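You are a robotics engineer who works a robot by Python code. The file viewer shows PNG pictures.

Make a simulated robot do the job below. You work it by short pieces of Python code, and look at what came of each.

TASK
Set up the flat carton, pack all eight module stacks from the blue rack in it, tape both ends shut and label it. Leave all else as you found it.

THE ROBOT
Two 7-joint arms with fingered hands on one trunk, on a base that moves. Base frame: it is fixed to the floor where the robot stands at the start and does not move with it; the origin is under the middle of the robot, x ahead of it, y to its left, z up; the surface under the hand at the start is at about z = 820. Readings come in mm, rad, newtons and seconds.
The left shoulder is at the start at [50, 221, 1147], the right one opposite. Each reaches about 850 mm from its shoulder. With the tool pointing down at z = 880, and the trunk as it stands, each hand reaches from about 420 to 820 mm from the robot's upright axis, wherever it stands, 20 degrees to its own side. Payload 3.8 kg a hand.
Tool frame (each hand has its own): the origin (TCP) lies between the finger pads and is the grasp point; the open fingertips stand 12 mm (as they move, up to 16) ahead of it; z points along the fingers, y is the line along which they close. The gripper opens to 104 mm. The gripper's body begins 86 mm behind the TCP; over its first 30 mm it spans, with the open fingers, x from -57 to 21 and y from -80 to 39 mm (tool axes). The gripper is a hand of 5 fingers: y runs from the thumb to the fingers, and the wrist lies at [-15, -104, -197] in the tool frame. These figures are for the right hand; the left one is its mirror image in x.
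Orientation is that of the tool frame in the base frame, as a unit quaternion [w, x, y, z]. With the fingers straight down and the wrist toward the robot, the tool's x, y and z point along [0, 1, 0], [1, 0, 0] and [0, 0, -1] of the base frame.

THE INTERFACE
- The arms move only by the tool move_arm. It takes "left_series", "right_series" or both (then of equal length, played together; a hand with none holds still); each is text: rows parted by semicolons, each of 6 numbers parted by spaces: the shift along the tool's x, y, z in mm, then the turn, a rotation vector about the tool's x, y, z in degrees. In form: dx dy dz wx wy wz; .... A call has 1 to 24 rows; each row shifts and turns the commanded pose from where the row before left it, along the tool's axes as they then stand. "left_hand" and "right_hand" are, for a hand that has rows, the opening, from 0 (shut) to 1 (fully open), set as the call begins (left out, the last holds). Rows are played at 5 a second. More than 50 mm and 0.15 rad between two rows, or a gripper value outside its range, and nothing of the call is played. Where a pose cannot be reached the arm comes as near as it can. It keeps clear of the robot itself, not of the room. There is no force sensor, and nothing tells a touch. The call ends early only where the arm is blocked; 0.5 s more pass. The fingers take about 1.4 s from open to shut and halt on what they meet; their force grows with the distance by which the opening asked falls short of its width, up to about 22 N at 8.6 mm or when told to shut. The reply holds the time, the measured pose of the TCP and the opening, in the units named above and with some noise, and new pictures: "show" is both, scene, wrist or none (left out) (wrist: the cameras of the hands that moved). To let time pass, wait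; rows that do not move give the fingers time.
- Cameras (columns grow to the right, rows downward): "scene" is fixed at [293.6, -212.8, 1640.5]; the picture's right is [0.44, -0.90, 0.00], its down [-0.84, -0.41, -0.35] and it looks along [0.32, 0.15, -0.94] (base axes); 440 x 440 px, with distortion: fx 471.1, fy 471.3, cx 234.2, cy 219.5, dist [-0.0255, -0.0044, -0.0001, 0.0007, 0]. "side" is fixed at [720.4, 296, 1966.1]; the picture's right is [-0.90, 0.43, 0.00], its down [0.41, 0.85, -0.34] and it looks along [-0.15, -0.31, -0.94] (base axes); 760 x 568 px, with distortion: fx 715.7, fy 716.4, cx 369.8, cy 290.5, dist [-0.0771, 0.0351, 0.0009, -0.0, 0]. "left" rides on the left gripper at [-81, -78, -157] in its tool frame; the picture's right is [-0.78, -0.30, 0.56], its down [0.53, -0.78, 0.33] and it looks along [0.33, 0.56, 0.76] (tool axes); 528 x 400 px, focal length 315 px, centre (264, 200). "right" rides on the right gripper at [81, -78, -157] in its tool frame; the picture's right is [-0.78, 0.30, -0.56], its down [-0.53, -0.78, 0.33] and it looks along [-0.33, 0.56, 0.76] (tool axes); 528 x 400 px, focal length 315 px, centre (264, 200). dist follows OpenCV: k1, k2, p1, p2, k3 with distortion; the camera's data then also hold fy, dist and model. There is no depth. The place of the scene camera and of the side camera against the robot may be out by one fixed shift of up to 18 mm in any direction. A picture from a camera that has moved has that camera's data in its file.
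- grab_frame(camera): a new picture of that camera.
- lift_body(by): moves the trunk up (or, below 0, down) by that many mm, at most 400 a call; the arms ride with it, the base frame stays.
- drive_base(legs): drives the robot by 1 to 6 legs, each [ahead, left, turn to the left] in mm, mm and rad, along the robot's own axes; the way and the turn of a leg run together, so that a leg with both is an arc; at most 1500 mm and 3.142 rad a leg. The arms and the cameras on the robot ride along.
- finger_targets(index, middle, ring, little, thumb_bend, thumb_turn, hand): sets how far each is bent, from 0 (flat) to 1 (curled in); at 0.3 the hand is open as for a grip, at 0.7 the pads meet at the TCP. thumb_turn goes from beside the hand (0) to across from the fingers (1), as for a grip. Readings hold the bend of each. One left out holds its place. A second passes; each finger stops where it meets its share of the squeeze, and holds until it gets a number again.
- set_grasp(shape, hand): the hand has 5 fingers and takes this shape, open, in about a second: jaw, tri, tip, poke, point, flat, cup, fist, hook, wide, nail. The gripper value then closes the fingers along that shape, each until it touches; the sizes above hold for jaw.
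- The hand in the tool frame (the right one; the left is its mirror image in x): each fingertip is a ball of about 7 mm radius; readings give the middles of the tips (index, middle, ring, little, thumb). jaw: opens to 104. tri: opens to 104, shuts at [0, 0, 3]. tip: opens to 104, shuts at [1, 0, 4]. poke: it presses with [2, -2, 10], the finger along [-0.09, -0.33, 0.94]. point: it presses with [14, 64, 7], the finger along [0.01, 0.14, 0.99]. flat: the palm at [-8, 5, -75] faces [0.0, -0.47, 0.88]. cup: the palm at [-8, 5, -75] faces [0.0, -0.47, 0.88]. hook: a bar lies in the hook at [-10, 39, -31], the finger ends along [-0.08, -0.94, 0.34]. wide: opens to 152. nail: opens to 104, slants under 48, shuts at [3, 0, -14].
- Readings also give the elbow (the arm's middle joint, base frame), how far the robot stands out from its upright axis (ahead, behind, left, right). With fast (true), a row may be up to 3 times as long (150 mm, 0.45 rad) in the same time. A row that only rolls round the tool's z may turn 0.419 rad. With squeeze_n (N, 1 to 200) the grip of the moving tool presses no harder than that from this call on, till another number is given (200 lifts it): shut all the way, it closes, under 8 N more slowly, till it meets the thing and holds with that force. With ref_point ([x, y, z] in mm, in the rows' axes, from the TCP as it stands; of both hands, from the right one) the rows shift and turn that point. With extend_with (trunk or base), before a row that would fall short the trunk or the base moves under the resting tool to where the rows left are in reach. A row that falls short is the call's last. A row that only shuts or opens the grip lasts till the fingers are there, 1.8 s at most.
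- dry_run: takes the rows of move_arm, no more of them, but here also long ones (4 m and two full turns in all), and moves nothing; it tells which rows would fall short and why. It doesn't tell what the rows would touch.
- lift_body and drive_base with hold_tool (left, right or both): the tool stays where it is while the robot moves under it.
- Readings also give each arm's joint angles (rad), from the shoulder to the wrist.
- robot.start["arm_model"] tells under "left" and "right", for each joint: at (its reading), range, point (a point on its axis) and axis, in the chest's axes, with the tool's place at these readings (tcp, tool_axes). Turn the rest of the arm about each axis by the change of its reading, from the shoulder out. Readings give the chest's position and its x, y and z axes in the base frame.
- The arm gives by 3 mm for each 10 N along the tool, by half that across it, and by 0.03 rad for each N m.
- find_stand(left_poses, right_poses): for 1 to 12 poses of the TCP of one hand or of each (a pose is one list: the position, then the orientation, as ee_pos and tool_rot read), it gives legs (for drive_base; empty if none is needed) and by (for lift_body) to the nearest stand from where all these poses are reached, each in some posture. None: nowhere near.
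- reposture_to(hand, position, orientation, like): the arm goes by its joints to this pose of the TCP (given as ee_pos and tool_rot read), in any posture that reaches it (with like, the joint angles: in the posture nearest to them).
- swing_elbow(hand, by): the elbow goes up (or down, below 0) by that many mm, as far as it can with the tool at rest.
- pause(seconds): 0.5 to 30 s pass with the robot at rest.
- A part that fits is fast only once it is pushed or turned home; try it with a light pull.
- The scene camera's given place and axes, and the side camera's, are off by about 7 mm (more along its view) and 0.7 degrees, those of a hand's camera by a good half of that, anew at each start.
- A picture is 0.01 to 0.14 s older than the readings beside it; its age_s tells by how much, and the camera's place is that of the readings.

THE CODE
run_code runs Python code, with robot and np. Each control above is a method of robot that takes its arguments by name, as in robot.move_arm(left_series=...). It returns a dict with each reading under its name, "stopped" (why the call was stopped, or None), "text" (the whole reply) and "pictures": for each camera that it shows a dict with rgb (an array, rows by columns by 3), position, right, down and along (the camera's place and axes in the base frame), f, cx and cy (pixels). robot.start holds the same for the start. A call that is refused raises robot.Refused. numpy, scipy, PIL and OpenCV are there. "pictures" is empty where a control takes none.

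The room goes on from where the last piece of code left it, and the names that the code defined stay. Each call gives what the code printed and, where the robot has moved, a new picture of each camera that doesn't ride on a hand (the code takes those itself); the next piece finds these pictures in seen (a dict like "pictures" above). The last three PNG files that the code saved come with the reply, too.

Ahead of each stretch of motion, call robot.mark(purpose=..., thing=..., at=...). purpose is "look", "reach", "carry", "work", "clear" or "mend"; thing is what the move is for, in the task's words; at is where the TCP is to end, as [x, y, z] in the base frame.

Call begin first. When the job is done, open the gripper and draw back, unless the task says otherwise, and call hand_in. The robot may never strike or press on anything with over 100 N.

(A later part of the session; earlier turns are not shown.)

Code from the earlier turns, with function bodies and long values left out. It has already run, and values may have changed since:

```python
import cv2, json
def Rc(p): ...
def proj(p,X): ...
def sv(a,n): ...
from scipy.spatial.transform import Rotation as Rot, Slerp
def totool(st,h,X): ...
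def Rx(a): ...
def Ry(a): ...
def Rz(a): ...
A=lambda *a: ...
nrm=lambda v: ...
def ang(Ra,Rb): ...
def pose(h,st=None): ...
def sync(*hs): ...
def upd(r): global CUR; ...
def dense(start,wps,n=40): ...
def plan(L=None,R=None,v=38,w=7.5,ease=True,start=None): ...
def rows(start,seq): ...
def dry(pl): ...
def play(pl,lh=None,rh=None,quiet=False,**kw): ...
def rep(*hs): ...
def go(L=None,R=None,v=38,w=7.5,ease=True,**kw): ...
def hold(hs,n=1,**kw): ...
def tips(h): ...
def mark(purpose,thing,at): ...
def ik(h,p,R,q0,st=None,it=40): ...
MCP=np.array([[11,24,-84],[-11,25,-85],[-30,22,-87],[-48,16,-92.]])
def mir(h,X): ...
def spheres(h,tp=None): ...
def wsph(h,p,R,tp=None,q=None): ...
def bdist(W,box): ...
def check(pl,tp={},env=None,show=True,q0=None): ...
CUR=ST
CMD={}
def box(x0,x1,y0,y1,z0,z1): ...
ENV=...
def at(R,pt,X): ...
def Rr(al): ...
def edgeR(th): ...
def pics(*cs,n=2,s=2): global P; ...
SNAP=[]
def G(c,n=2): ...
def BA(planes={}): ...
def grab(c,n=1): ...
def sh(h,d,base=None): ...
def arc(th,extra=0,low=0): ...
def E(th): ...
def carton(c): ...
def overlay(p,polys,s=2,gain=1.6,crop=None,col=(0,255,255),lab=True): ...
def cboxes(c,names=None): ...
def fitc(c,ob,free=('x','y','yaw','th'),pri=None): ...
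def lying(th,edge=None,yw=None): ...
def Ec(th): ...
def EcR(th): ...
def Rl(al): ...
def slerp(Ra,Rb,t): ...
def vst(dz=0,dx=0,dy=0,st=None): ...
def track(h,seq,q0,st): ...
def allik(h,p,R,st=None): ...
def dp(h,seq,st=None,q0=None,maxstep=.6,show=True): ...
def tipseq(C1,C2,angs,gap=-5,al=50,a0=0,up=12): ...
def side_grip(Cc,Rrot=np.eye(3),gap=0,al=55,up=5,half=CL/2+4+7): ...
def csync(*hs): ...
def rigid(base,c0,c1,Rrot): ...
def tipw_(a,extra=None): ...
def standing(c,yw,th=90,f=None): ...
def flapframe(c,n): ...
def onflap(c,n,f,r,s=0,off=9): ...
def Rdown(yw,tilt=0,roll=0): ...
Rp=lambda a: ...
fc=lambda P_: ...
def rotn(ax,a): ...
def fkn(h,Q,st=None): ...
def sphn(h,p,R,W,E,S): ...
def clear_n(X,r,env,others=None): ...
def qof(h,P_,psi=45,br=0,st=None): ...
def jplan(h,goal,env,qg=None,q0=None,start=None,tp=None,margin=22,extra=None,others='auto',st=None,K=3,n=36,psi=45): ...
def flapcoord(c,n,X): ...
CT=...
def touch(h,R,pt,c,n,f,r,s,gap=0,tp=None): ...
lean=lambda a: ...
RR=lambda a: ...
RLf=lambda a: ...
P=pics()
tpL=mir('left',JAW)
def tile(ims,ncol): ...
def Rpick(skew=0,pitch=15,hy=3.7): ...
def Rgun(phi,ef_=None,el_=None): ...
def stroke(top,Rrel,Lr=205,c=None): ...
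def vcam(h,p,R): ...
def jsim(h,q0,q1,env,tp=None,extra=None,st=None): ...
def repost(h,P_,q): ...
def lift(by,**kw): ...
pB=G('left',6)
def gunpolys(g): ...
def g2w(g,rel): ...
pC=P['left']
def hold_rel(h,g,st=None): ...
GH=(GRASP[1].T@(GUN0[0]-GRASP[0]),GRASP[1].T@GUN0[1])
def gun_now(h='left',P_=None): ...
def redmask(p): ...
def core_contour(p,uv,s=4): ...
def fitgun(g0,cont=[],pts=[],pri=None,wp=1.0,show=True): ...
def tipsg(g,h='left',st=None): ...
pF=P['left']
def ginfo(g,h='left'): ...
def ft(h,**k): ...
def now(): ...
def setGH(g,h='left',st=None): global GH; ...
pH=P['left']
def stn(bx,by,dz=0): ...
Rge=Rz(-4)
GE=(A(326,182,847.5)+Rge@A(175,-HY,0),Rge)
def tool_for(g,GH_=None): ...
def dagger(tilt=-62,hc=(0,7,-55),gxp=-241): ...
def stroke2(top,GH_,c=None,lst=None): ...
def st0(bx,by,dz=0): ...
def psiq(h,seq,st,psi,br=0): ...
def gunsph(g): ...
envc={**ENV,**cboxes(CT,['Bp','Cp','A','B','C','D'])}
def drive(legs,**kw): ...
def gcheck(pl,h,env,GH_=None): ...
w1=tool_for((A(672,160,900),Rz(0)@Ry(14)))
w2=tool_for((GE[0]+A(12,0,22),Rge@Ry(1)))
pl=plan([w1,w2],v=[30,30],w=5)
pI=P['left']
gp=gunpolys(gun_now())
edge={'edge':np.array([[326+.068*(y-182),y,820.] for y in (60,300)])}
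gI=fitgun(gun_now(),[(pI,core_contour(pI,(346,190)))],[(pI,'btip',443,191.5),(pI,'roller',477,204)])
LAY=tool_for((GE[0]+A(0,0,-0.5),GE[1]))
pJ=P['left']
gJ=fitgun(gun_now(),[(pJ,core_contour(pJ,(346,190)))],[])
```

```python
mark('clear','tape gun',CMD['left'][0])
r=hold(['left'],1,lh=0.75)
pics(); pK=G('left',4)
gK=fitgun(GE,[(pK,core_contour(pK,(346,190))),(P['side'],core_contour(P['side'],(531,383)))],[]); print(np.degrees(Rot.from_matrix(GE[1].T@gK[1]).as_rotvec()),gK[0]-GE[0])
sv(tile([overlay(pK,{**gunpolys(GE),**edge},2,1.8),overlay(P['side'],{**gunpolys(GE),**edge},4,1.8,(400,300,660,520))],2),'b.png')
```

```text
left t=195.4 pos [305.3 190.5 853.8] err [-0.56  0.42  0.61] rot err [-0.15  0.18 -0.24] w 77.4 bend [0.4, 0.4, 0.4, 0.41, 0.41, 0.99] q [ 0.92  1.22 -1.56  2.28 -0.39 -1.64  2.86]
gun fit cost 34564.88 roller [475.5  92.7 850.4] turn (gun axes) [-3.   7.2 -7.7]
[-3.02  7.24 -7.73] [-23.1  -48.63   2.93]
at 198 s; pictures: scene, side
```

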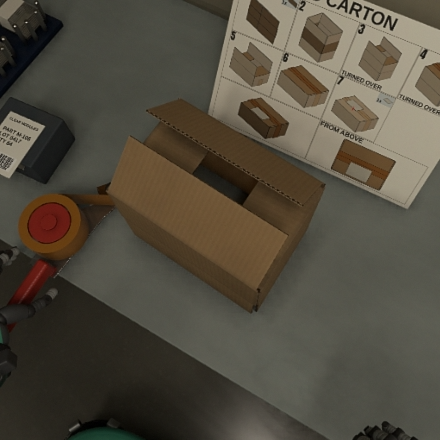

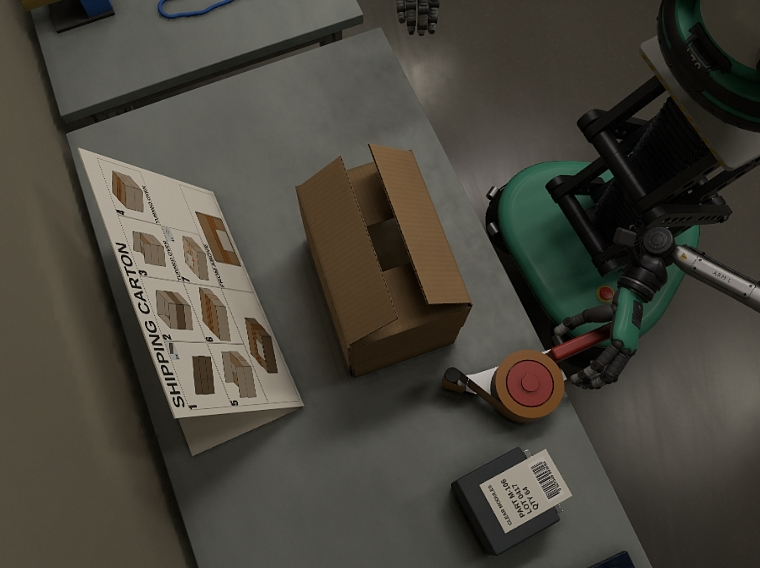

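View /workdir/runs/start0/b.png

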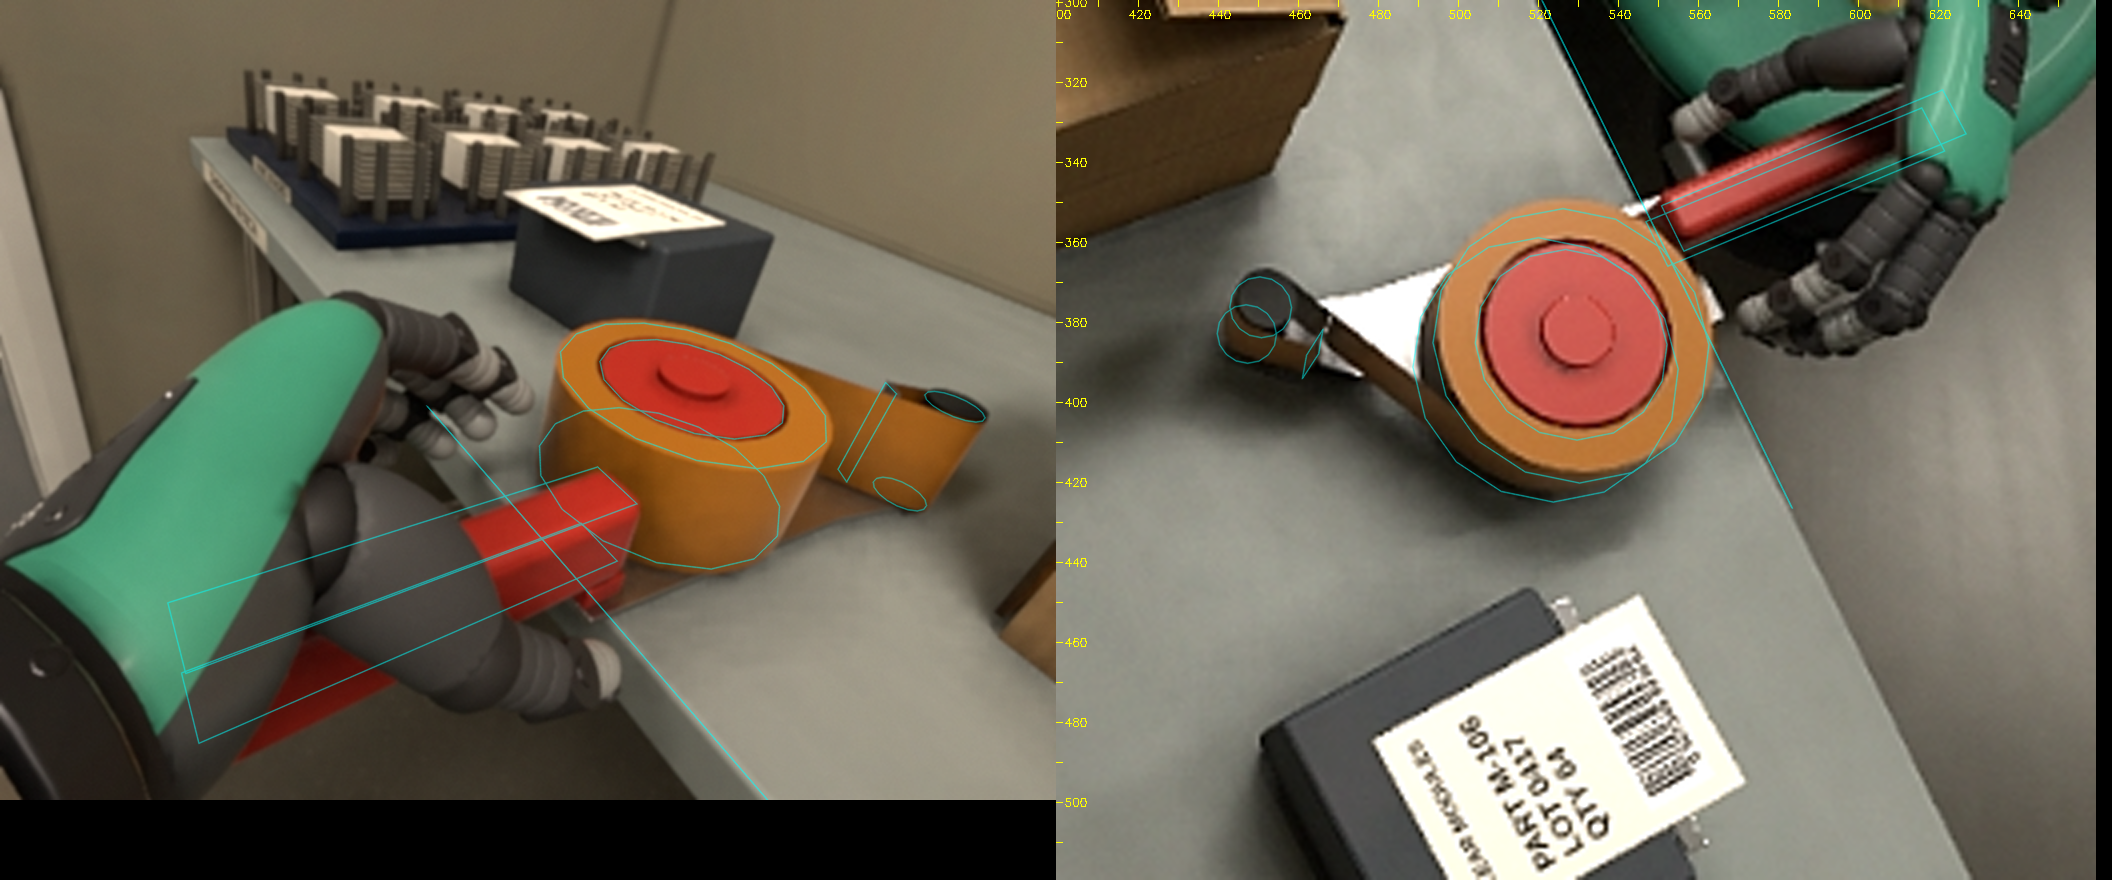

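```python
def toolortho(p,h,x,yr,zr,s=5,st=None,gain=2.2):
    p0,R=pose(h,st); ys=np.arange(yr[0],yr[1],1/s); zs=np.arange(zr[0],zr[1],1/s); Z,Y=np.meshgrid(zs,ys,indexing='ij')
    X=np.stack([np.full(Y.size,x),Y.ravel(),Z.ravel()],1)@R.T+p0; uv=proj(p,X).astype(np.float32)
    im=cv2.remap(np.clip(p['rgb']*gain,0,255).astype(np.uint8),uv[:,0].reshape(Y.shape),uv[:,1].reshape(Y.shape),cv2.INTER_CUBIC)
    for z in range(zr[0],zr[1],20):
        cv2.putText(im,str(z),(0,int((z-zr[0])*s)+4),0,.4,(255,255,0),1)
        for y in range(yr[0],yr[1],20): cv2.drawMarker(im,(int((y-yr[0])*s),int((z-zr[0])*s)),(0,255,255),cv2.MARKER_CROSS,6,1)
    for y in range(yr[0],yr[1],20): cv2.putText(im,str(y),(int((y-yr[0])*s)-10,12),0,.4,(255,255,0),1)
    for t in (st or CUR)[h+'_fingertips']: cv2.circle(im,(int((t[1]-yr[0])*s),int((t[2]-zr[0])*s)),7*s,(255,0,255),1)
    print(h,'view dir in tool',(R.T@nrm(p0-p['position'])).round(2)); return im
ps=G('side',8)
best=[]
for i,(st,Pp) in enumerate(SNAP):
    for h in ('left','right'):
        for k,p in Pp.items():
            if k==h: continue
            p0,R=pose(h,st); c=p0+R@A(0,0,-50); d=R.T@(c-p['position']); Y=(c-p['position'])@Rc(p).T
            if Y[2]<50 or np.abs(Y[:2]).max()>.7*Y[2]: continue
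            uv=proj(p,c)[0]; H,W=p['rgb'].shape[:2]
            if 30<uv[0]<W-30 and 30<uv[1]<H-30 and abs(nrm(d)[0])>.8: best.append((i,h,k,nrm(d).round(2).tolist(),round(p['f']/np.linalg.norm(d),2),st[h+'_bend'][0]))
for b in best: print(b)
sv(toolortho(ps,'left',-5,(-100,100),(-160,40)),'a.png')
```

```text
(22, 'left', 'scene', [0.88, 0.41, -0.22], np.float64(0.64), 0.33)
(22, 'left', 'side', [0.95, -0.32, 0.05], np.float64(0.69), 0.33)
(22, 'right', 'scene', [-0.98, 0.1, 0.19], np.float64(0.71), 0.28)
(22, 'right', 'side', [-0.87, 0.14, -0.47], np.float64(0.63), 0.28)
(23, 'left', 'scene', [0.88, 0.4, -0.25], np.float64(0.63), 0.37)
(23, 'left', 'side', [0.95, -0.32, 0.03], np.float64(0.69), 0.37)
(23, 'right', 'scene', [-0.98, 0.11, 0.16], np.float64(0.71), 0.33)
(23, 'right', 'side', [-0.86, 0.13, -0.49], np.float64(0.62), 0.33)
(24, 'left', 'scene', [0.88, 0.4, -0.25], np.float64(0.63), 0.31)
(24, 'left', 'side', [0.95, -0.32, 0.04], np.float64(0.69), 0.31)
(25, 'left', 'scene', [0.88, 0.41, -0.25], np.float64(0.63), 0.31)
(25, 'left', 'side', [0.95, -0.32, 0.03], np.float64(0.69), 0.31)
(26, 'left', 'scene', [0.88, 0.4, -0.25], np.float64(0.63), 0.34)
(26, 'left', 'side', [0.95, -0.32, 0.03], np.float64(0.69), 0.34)
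(27, 'left', 'scene', [0.88, 0.4, -0.25], np.float64(0.63), 0.36)
(27, 'left', 'side', [0.95, -0.32, 0.03], np.float64(0.69), 0.36)
(28, 'left', 'scene', [0.88, 0.4, -0.25], np.float64(0.63), 0.34)
(28, 'left', 'side', [0.95, -0.32, 0.04], np.float64(0.69), 0.34)
(29, 'left', 'scene', [0.88, 0.4, -0.25], np.float64(0.63), 0.33)
(29, 'left', 'side', [0.95, -0.32, 0.04], np.float64(0.69), 0.33)
(30, 'left', 'scene', [0.88, 0.4, -0.25], np.float64(0.63), 0.33)
(30, 'left', 'side', [0.95, -0.32, 0.04], np.float64(0.69), 0.33)
(31, 'left', 'scene', [0.88, 0.4, -0.25], np.float64(0.63), 0.33)
(31, 'left', 'side', [0.95, -0.32, 0.04], np.float64(0.69), 0.33)
(32, 'left', 'scene', [0.88, 0.4, -0.25], np.float64(0.63), 0.33)
(32, 'left', 'side', [0.95, -0.32, 0.04], np.float64(0.69), 0.33)
(40, 'left', 'right', [0.82, -0.47, 0.34], np.float64(0.74), 0.3)
(52, 'left', 'side', [0.86, -0.43, 0.27], np.float64(0.62), 0.67)
(53, 'left', 'side', [0.85, -0.47, 0.21], np.float64(0.61), 0.67)
(54, 'left', 'side', [0.85, -0.47, 0.22], np.float64(0.61), 0.4)
left view dir in tool [ 0.84 -0.47  0.26]
at 201 s; pictures: a.png
```

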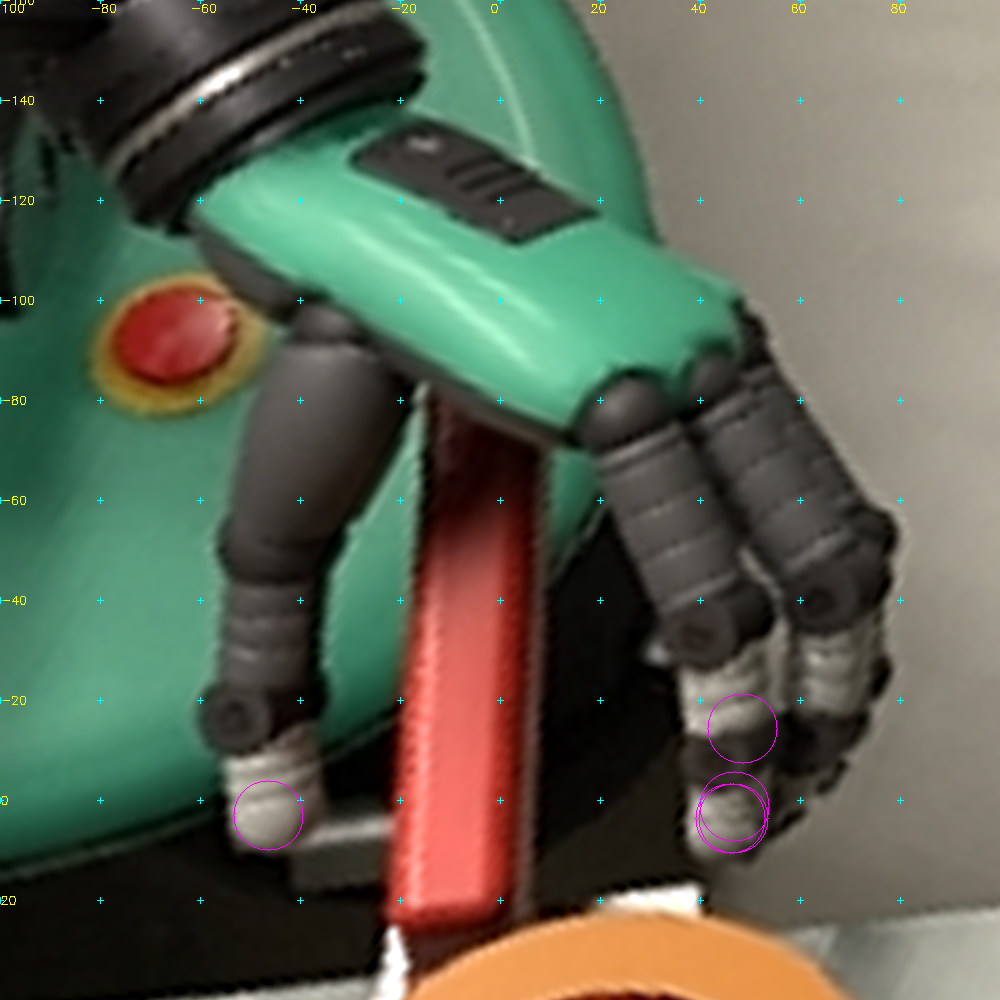

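```python
MCP[:]=np.array([[11,25,-77],[-11,28,-76],[-30,25,-78],[-48,18,-82.]])
HY=28.3
def gboxes(g):
    b=lambda c,hs:(g[0]+g[1]@np.array(c,float),g[1],np.array(hs,float))
    return {'ghandle':b((-232,HY,-2),(65,10,15)),'groll':b((-107,58,0),(54,54,27)),'gfront':b((-25,15,0),(38,28,26)),'gplate':b((-150,43,-25),(32,27,2))}
def dagger(tilt=-62,hc=(0,0,-62),gxp=-244):
    Rt=Rdown(-90,tilt); pt=A(gxp,HY,-2)-Rt@np.array(hc,float); return (Rt.T@(-pt),Rt.T)
GHd=dagger(); PICK=tool_for(GE,GHd); PREP=(PICK[0]-PICK[1][:,2]*80+A(-6,0,0),PICK[1])
ENV['table']=(A(313,0,820)+Rz(-3.9)@A(340,130,-20),Rz(-3.9),A(340,700,20))
envc={**ENV,**cboxes(CT,['Bp','Cp','A','B','C','D']),**gboxes(GE)}; envc.pop('gun')
bx,by=CUR['chest position'][:2]; envb={**envc,'chest':box(bx-120,bx+115,by-150,by+150,880,1400)}
UP=(CMD['left'][0]+A(8,0,62),Ry(12)@CMD['left'][1])
q0=check(plan([UP]),env=envc)['left'][-1]
wp=jplan('left',PREP,envb,start=UP,q0=q0,tp=tpL,margin=20,psi=75)
pl=plan([UP]+wp+[PICK],v=[25]+[40]*len(wp)+[18],w=8); qs=check(pl,dict(left=tpL),envb); print(dry(pl)); print([w[0].round().tolist() for w in wp]); print(np.array(qs['left'])[::4].round(2))
```

```text
left 2 rows, ik err 0.2 q [ 1.48  1.29 -1.81  2.41  0.1  -1.65  2.67] {'ghandle': (19, 'ttip', 0), 'groll': (20, 'tip', 0)}
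hand-hand 421 at row 1
jplan left len 138 mm 187 deg clear short by 0 min 20 qg [ 1.66  0.85 -1.84  1.97  1.22 -1.69 -0.48]
left 32 rows, ik err 0.2 q [ 1.78  0.95 -2.1   1.91  1.18 -1.47 -0.59] {'table': (12, 'finger', 31), 'ghandle': (0, 'finger', 31), 'groll': (13, 'tip', 0), 'gplate': (6, 'finger', 31)}
hand-hand 341 at row 26
every row is in reach
[[313.0, 177.0, 908.0], [297.0, 164.0, 908.0], [276.0, 157.0, 907.0], [256.0, 155.0, 902.0], [244.0, 157.0, 890.0], [242.0, 163.0, 873.0], [250.0, 171.0, 854.0]]
[[ 1.02  1.24 -1.61  2.32 -0.31 -1.65  2.83]
 [ 1.67  1.29 -1.94  2.41  0.22 -1.57  2.43]
 [ 1.85  1.27 -2.    2.4   0.48 -1.46  1.86]
 [ 1.95  1.24 -2.    2.38  0.74 -1.42  1.3 ]
 [ 1.99  1.16 -2.01  2.32  0.97 -1.42  0.77]
 [ 1.97  1.03 -2.03  2.21  1.17 -1.45  0.27]
 [ 1.91  0.87 -2.06  2.06  1.29 -1.51 -0.21]
 [ 1.83  0.86 -2.09  1.95  1.25 -1.52 -0.5 ]]
at 203 s; pictures: scene, side
```

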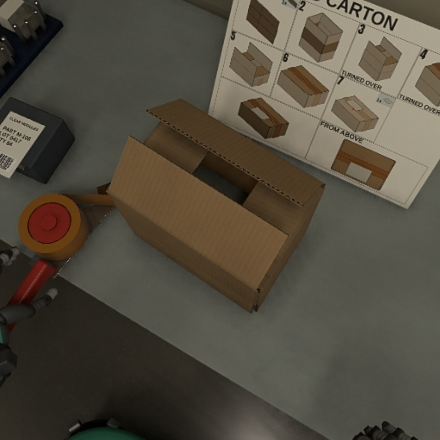

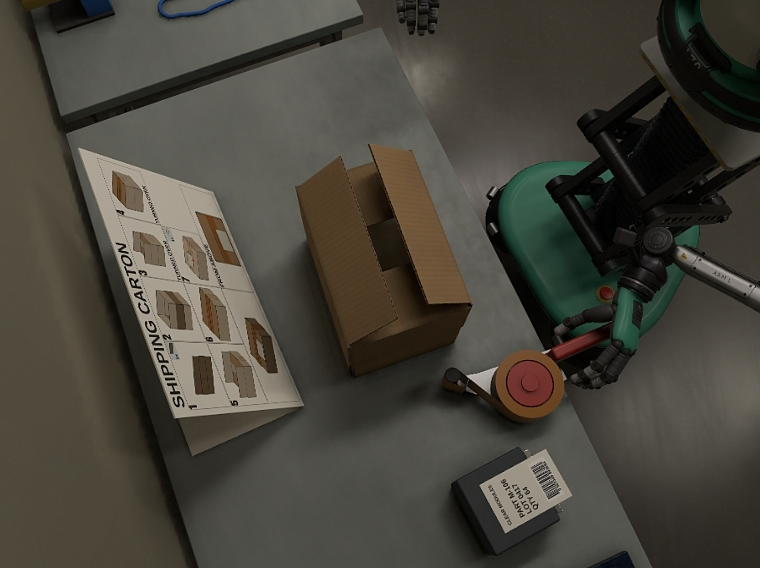

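```python
GHd=dagger(hc=(0,-1,-61)); PICK=tool_for(GE,GHd)
pl=plan([UP]+wp,v=[25]+[40]*len(wp),w=8)
mark('reach','tape gun',PICK[0])
r=play(pl,lh=1.0)
pics(); 
def gunpolys(g):
    t=np.linspace(0,2*np.pi,17)[:-1]; cir=lambda x,y,r,z: np.stack([x+r*np.cos(t),y+r*np.sin(t),np.full(16,z)],1)
    o={'rollt':cir(-106.7,58.3,54.5,24),'rollb':cir(-106.7,58.3,54.5,-24),'core':cir(-106.7,58.3,38,24),'rt':cir(0,0,12,26),'rb':cir(0,0,12,-24),
       'blade':np.array([[-13.4,25.1,26],[-18.9,17,26],[-18.9,17,-24],[-13.4,25.1,-24]])}
    for z in (13,-17): o['h%d'%z]=np.array([[-168,HY+10,z],[-168,HY-10,z],[-297,HY-10,z],[-297,HY+10,z]])
    return {k:v@g[1].T+g[0] for k,v in o.items()}
sv(overlay(P['left'],{**gunpolys(GE),**edge},3,1.8),'left.png')
```

```text
left t=209.8 pos [250.  170.3 854.7] err [-0.05 -0.46  0.75] rot err [ 0.01  0.   -0.01] w 98.9 bend [0.3, 0.3, 0.3, 0.33, 0.33, 0.97] q [ 1.49  0.88 -1.64  1.99  1.13 -1.8  -0.52]
at 211 s; pictures: scene, side, left.png
```

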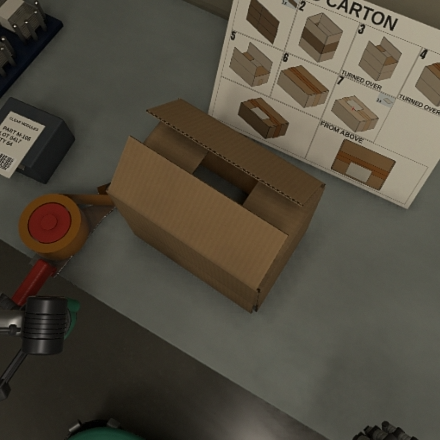

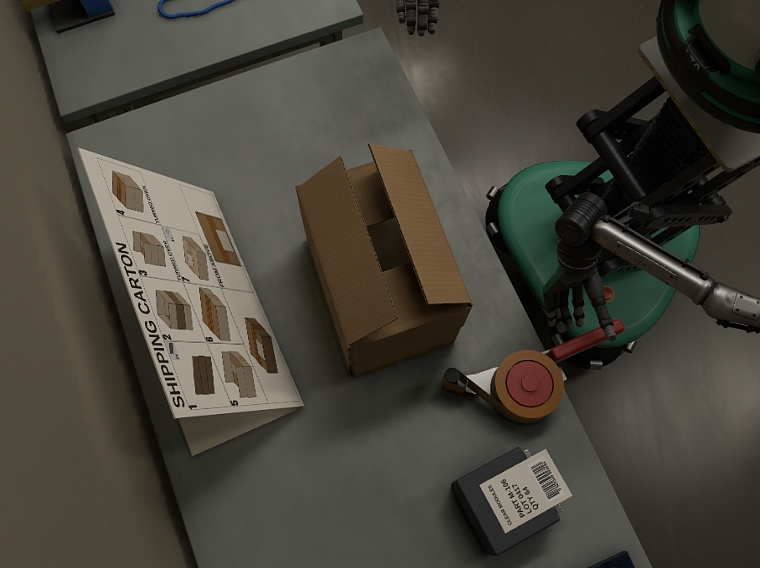

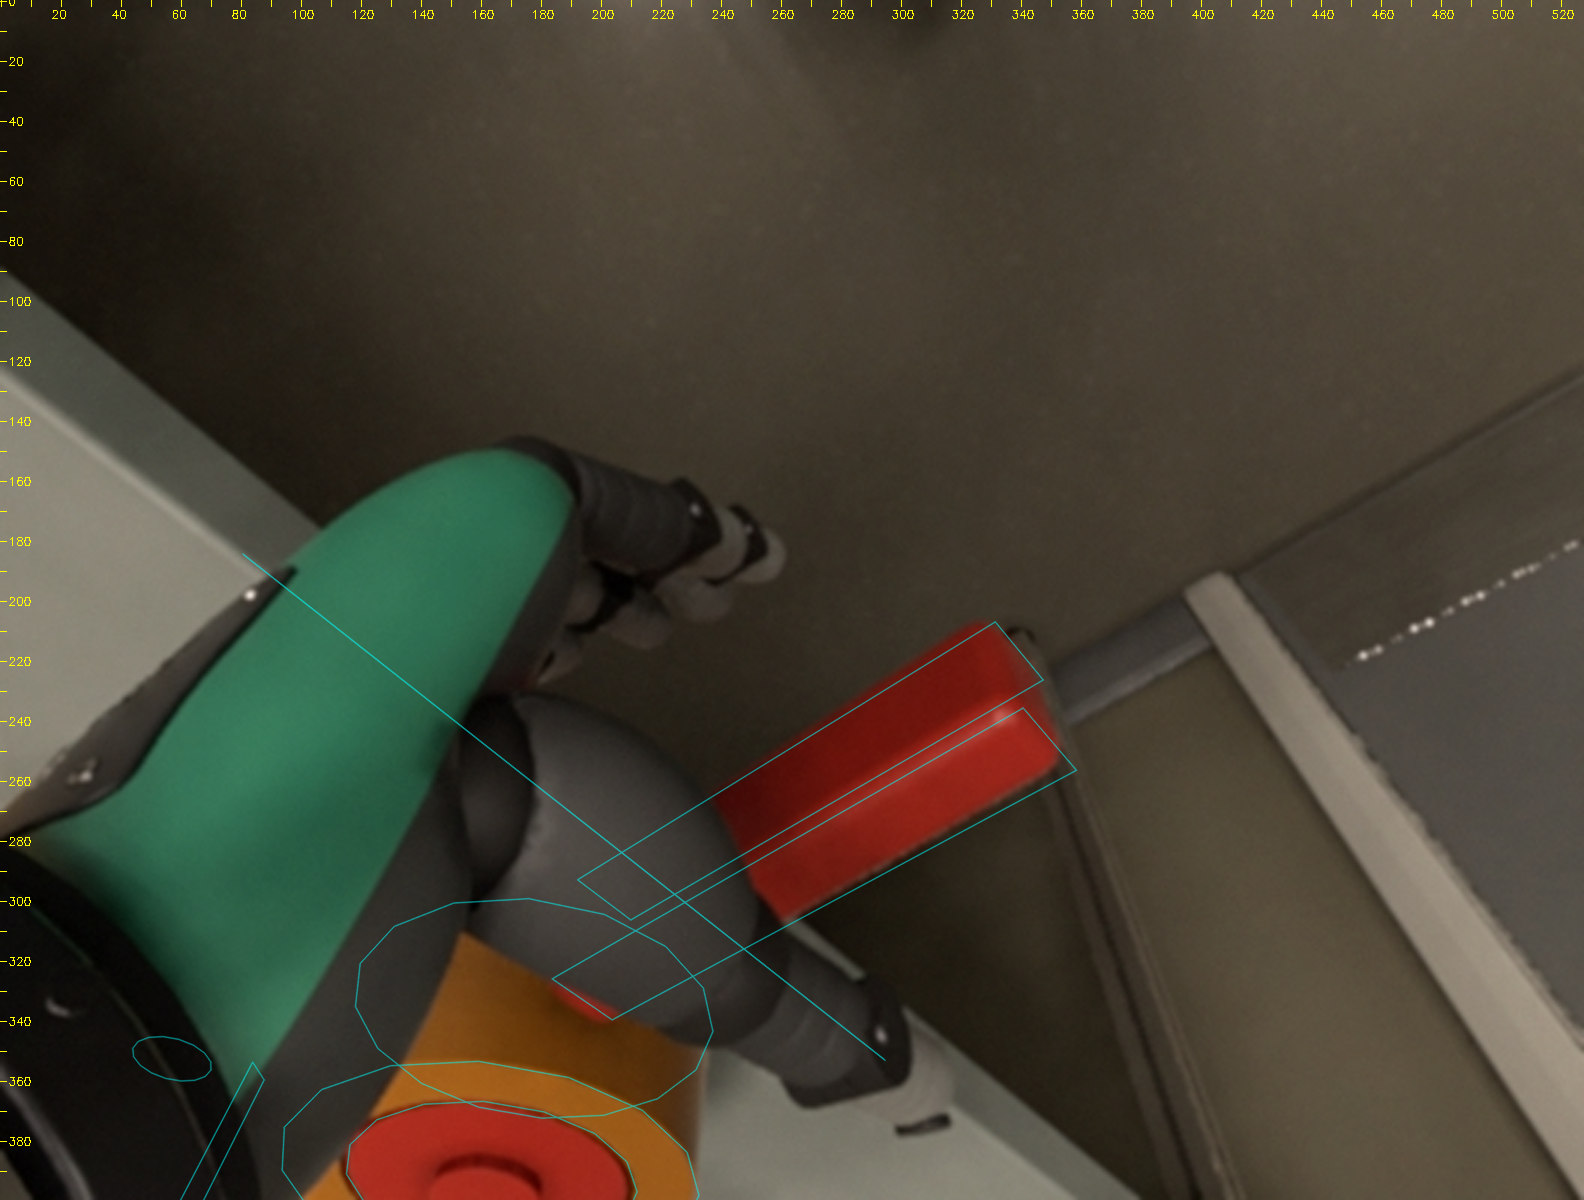

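```python
r=go([PICK],v=16)
r=ft('left',index=1.0,middle=1.0,ring=1.0,little=1.0)
pics()
sv(tile([overlay(P['left'],{**gunpolys(GE),**edge},2,1.8),overlay(P['side'],{**gunpolys(GE),**edge},4,1.8,(420,260,680,460))],2),'b.png')
```

```text
left t=214.8 pos [260.1 240.9 814.5] err [-0.78  1.03 -1.48] rot err [-0.25  0.05  0.15] w 98.9 bend [0.3, 0.3, 0.3, 0.33, 0.33, 0.97] q [ 1.45  1.01 -1.69  1.91  1.04 -1.64 -0.67]
None []
left t=216.2 pos [260.3 240.5 814.9] err [-0.58  0.63 -1.08] rot err [ 0.08  0.31 -0.09] w 63.2 bend [0.59, 0.67, 0.63, 0.63, 0.33, 0.97] q [ 1.45  1.01 -1.69  1.91  1.04 -1.64 -0.67]
[[-10.0, 17.0, 6.0], [10.0, 16.0, -1.0], [28.0, 17.0, -1.0], [44.0, 13.0, -10.0], [1.0, -61.0, 0.0]]
at 218 s; pictures: scene, side
```

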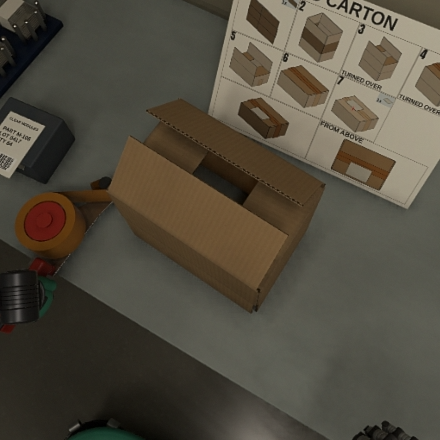

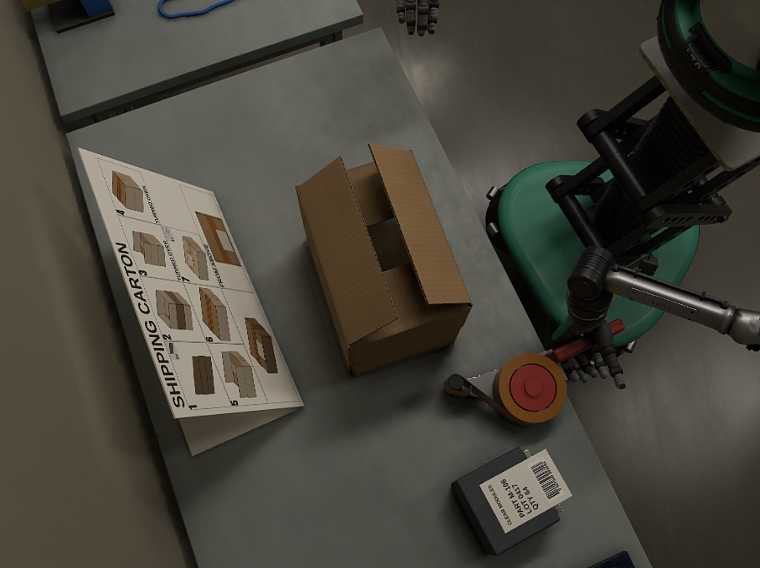

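View /workdir/runs/start0/b.png

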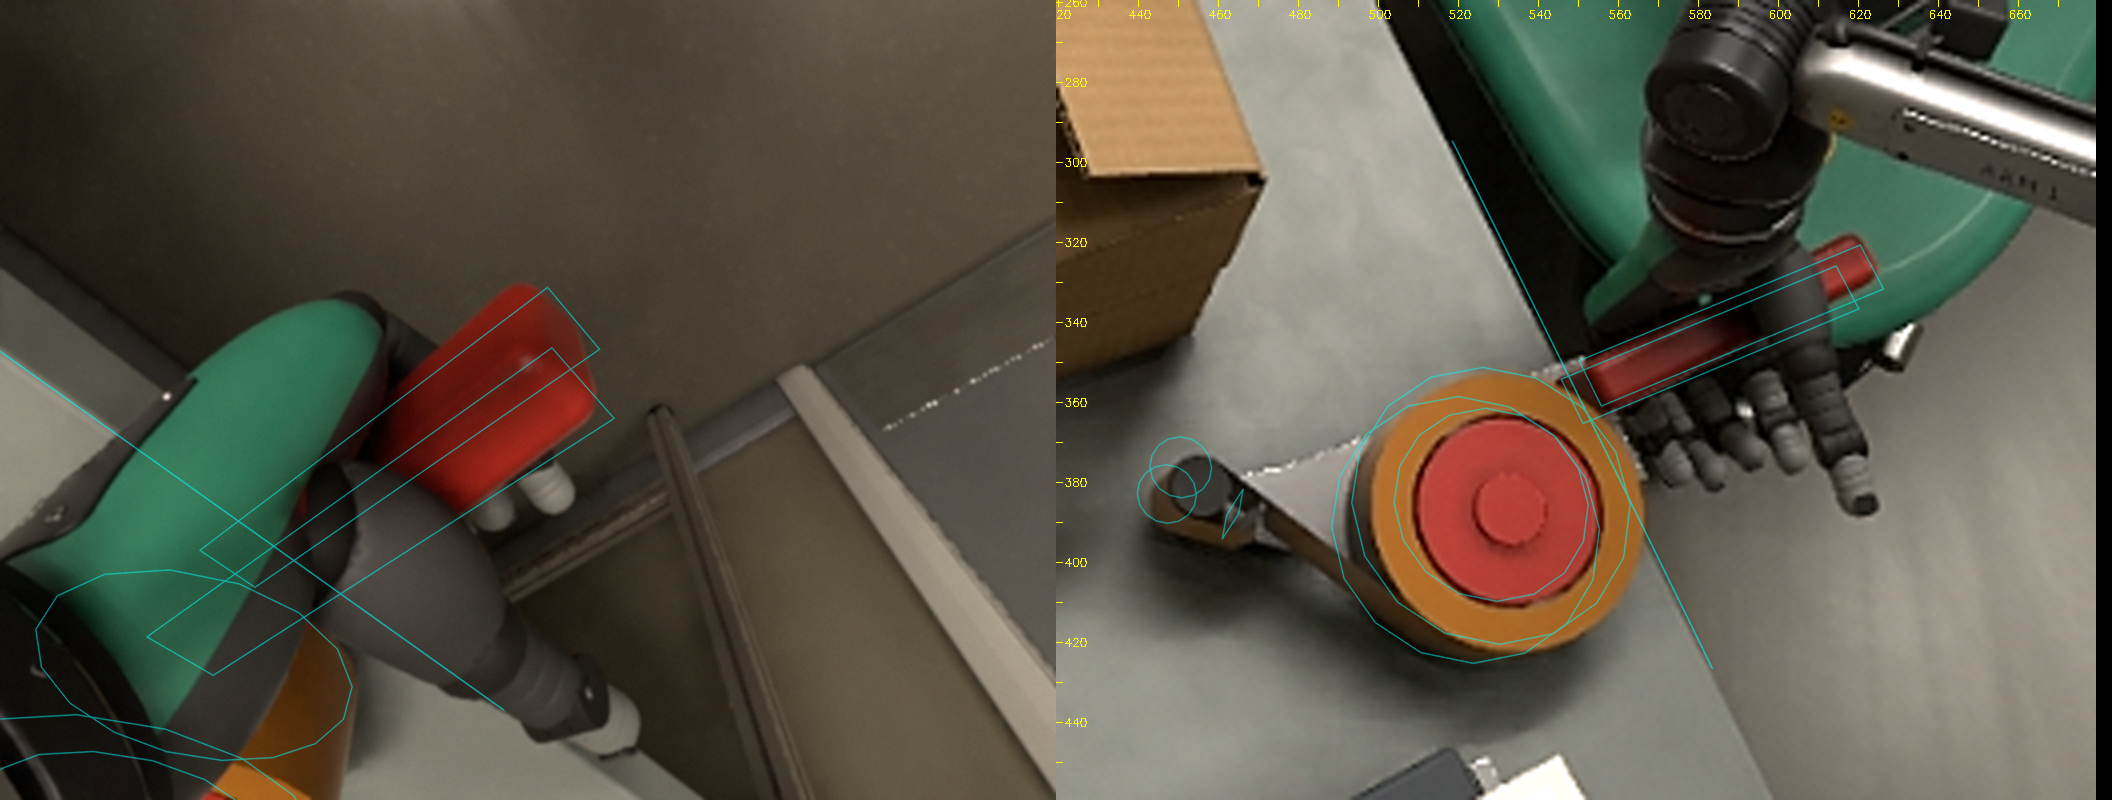

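```python
r=ft('left',thumb_bend=0.0)
pics()
sv(tile([overlay(P['left'],{**gunpolys(GE),**edge},2,1.8),overlay(P['side'],{**gunpolys(GE),**edge},4,1.8,(420,260,680,460))],2),'b.png')
```

```text
None []
left t=220.7 pos [260.2 240.4 814.9] err [-0.68  0.53 -1.08] rot err [ 0.08  0.31 -0.09] w 55.8 bend [0.77, 0.86, 0.83, 0.7, 0.0, 0.98] q [ 1.45  1.01 -1.69  1.91  1.04 -1.64 -0.67]
[[-5.0, -9.0, -6.0], [8.0, -15.0, -29.0], [24.0, -19.0, -26.0], [42.0, 6.0, -10.0], [4.0, -79.0, -8.0]]
at 222 s; pictures: scene, side
```

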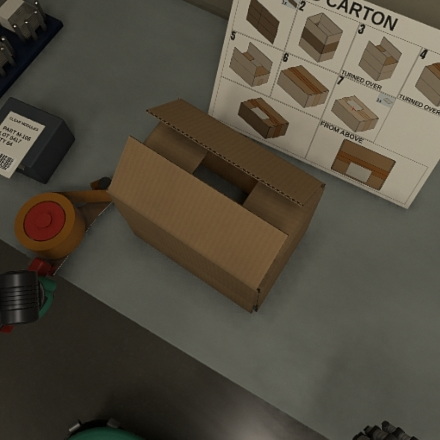

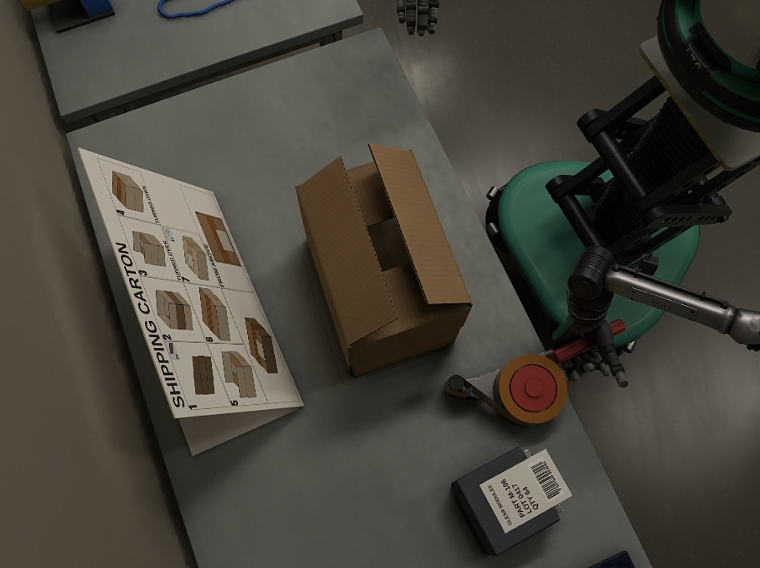

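View /workdir/runs/start0/b.png

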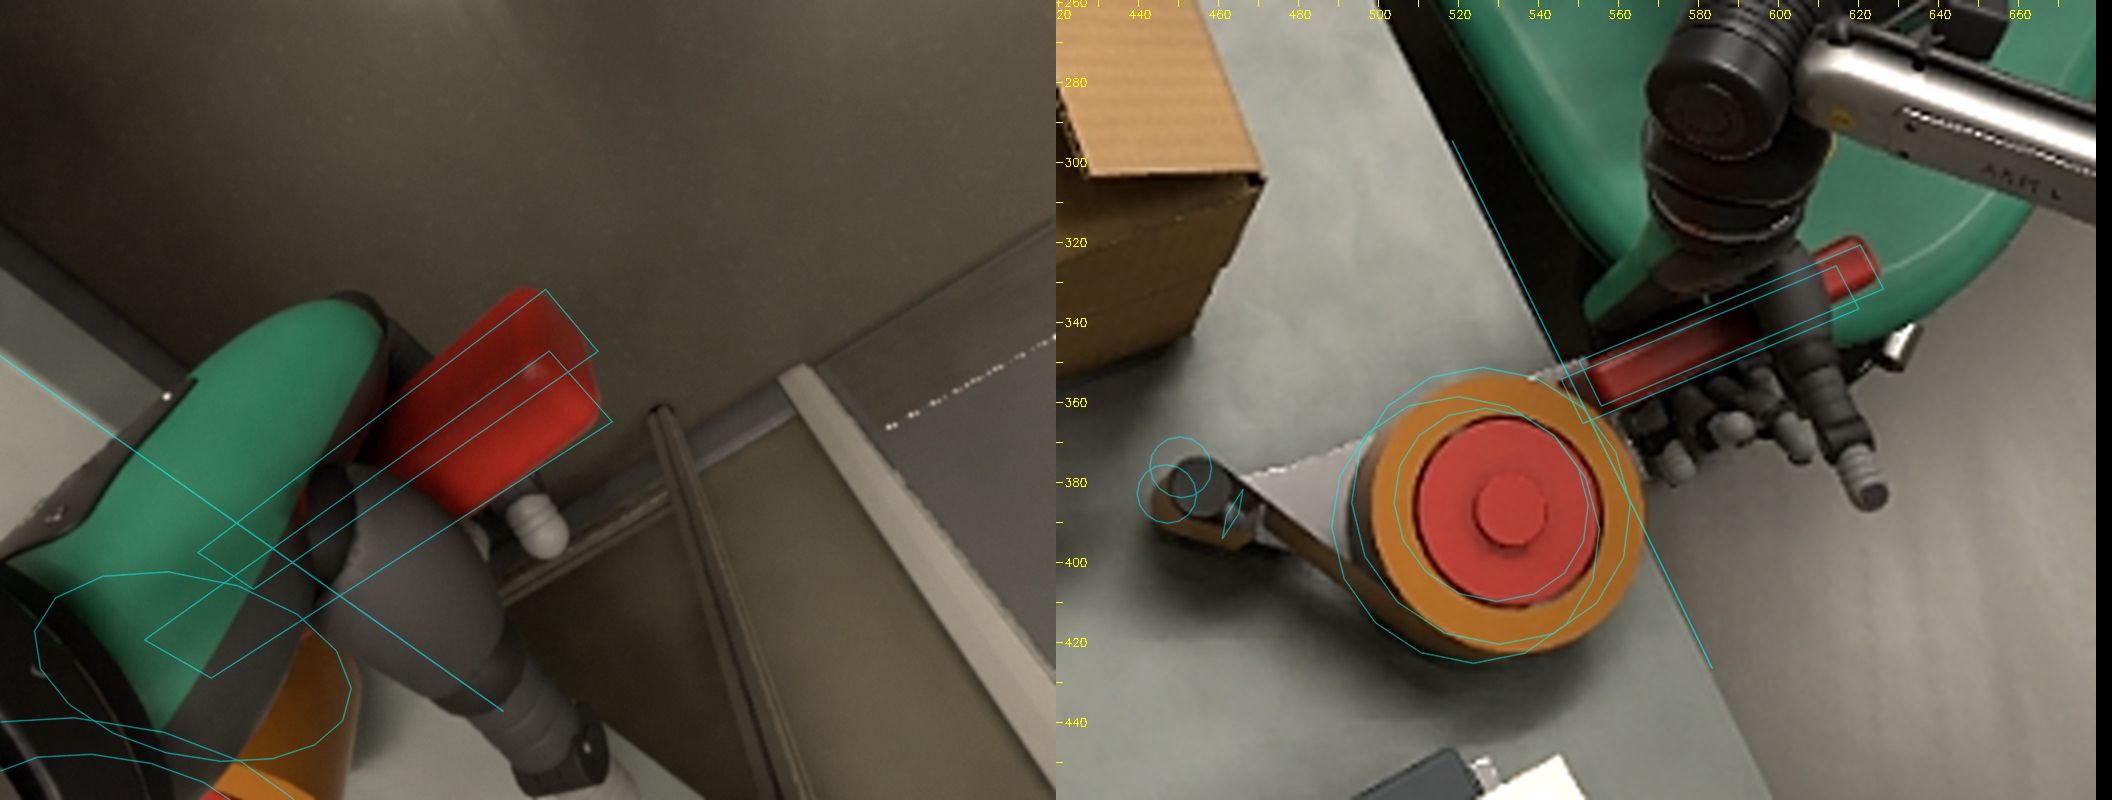

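```python
r=ft('left',index=1.0,middle=1.0,ring=1.0,little=1.0)
r=now(); print(CUR['left_bend'],np.array(CUR['left_fingertips']).round().tolist())
pics()
sv(tile([overlay(P['left'],{**gunpolys(GE),**edge},2,1.8),overlay(P['side'],{**gunpolys(GE),**edge},4,1.8,(420,260,680,460))],2),'b.png')
```

```text
None []
left t=225.3 pos [260.  240.5 814.9] err [-0.88  0.63 -1.08] rot err [ 0.01  0.06 -0.11] w 49.1 bend [0.81, 0.94, 0.9, 0.68, 0.0, 1.0] q [ 1.45  1.01 -1.69  1.91  1.04 -1.64 -0.67]
[[-4.0, -15.0, -15.0], [9.0, -17.0, -47.0], [23.0, -22.0, -44.0], [43.0, 10.0, -10.0], [6.0, -77.0, -8.0]]
[0.81, 0.94, 0.91, 0.67, 0.0, 1.0] [[-4.0, -15.0, -15.0], [9.0, -17.0, -47.0], [24.0, -23.0, -44.0], [42.0, 11.0, -11.0], [7.0, -77.0, -8.0]]
at 228 s; pictures: scene, side
```

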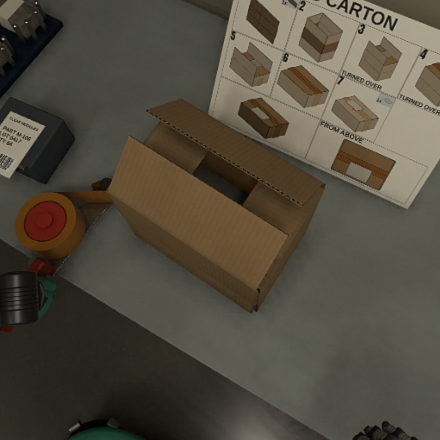

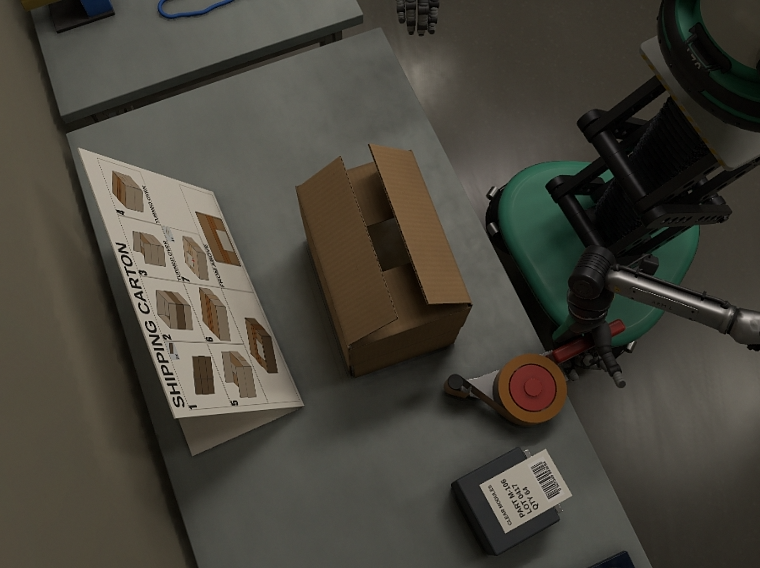

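View /workdir/runs/start0/b.png

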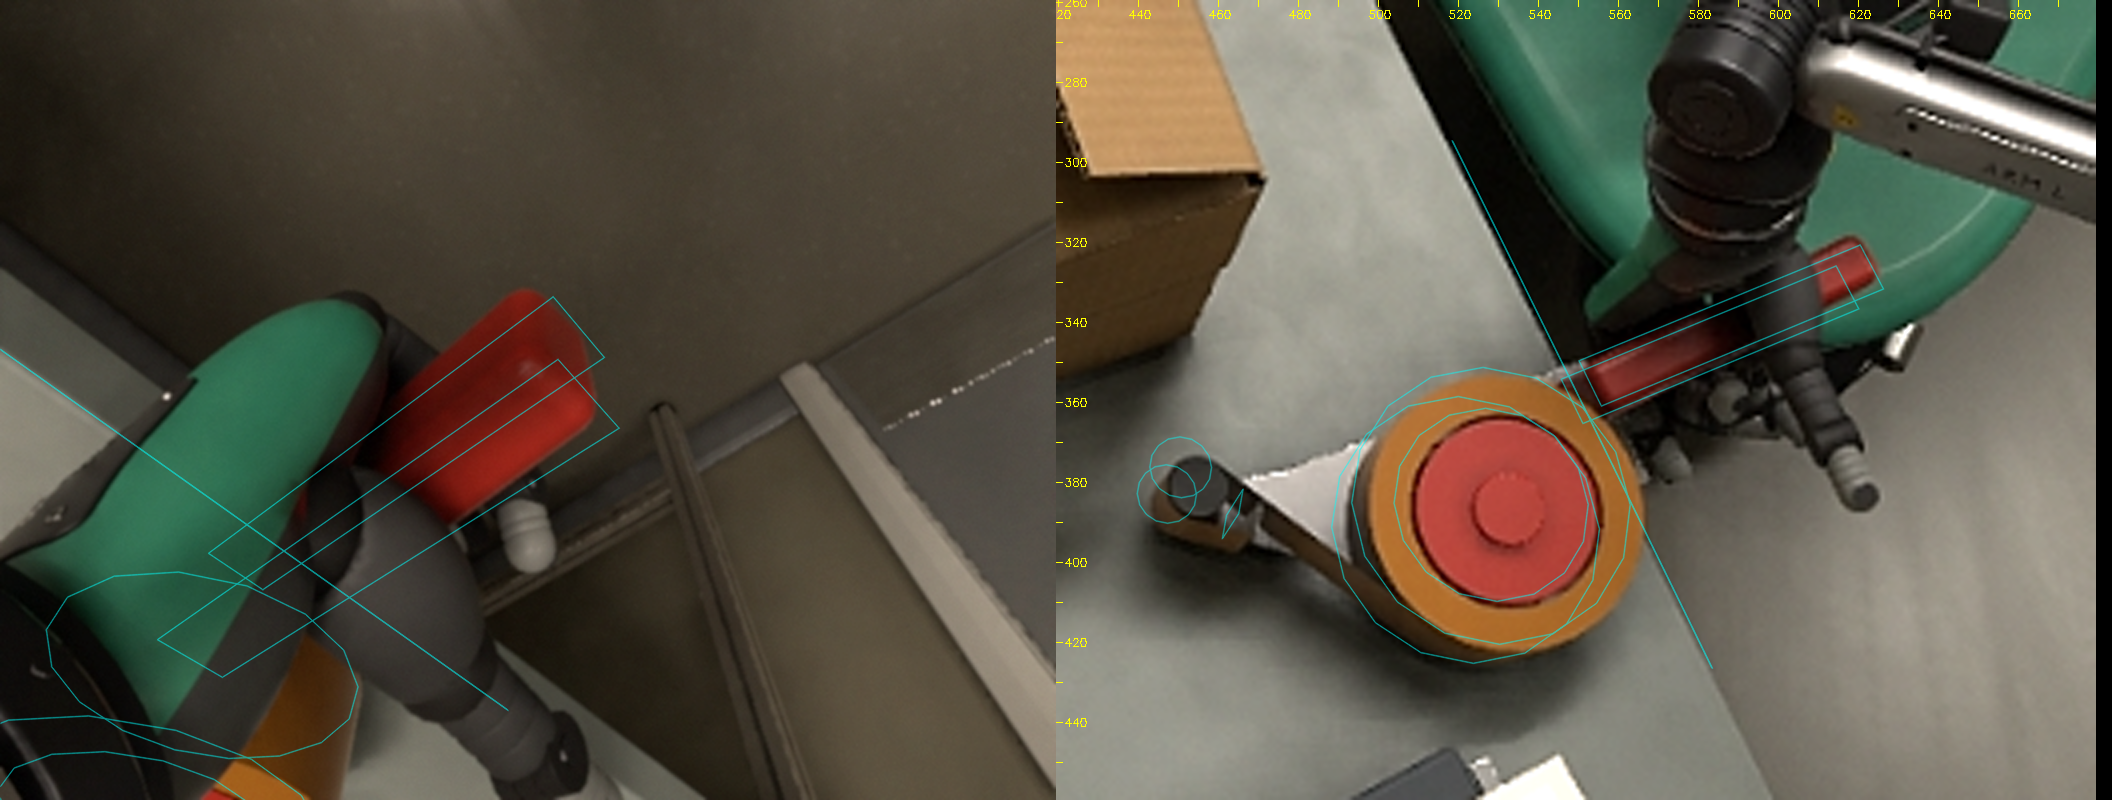

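```python
mark('reach','long flaps of the carton',[450,-90,1100])
r=upd(robot.set_grasp(shape='flat',hand='right')); rep('right'); print(CUR['right_fingertips'],CUR['left_bend'])
pics()
ob=[]
sv(tile([overlay(P['scene'],carton(CT),2,1.5),overlay(P['side'],carton(CT),3,1.5,(260,110,520,400))],2),'a.png')
```

```text
right t=228.8 pos [ 274.1 -406.6 1018.9] err [ 0.83  0.51 -0.98] rot err [ 0.06  0.03 -0.02] w 0.0 bend [0.01, 0.04, 0.06, 0.05, 0.32, 0.08] q [ 0.14  1.96 -0.12  1.89 -0.43  0.96  1.87]
[[11.3, 94.2, -20.3], [-9.8, 100.1, -13.4], [-31.4, 90.5, -17.2], [-53.6, 71.4, -31.9], [47.1, 53.0, -44.8]] [0.81, 0.94, 0.91, 0.67, 0.0, 1.0]
at 229 s; pictures: scene, side, a.png
```

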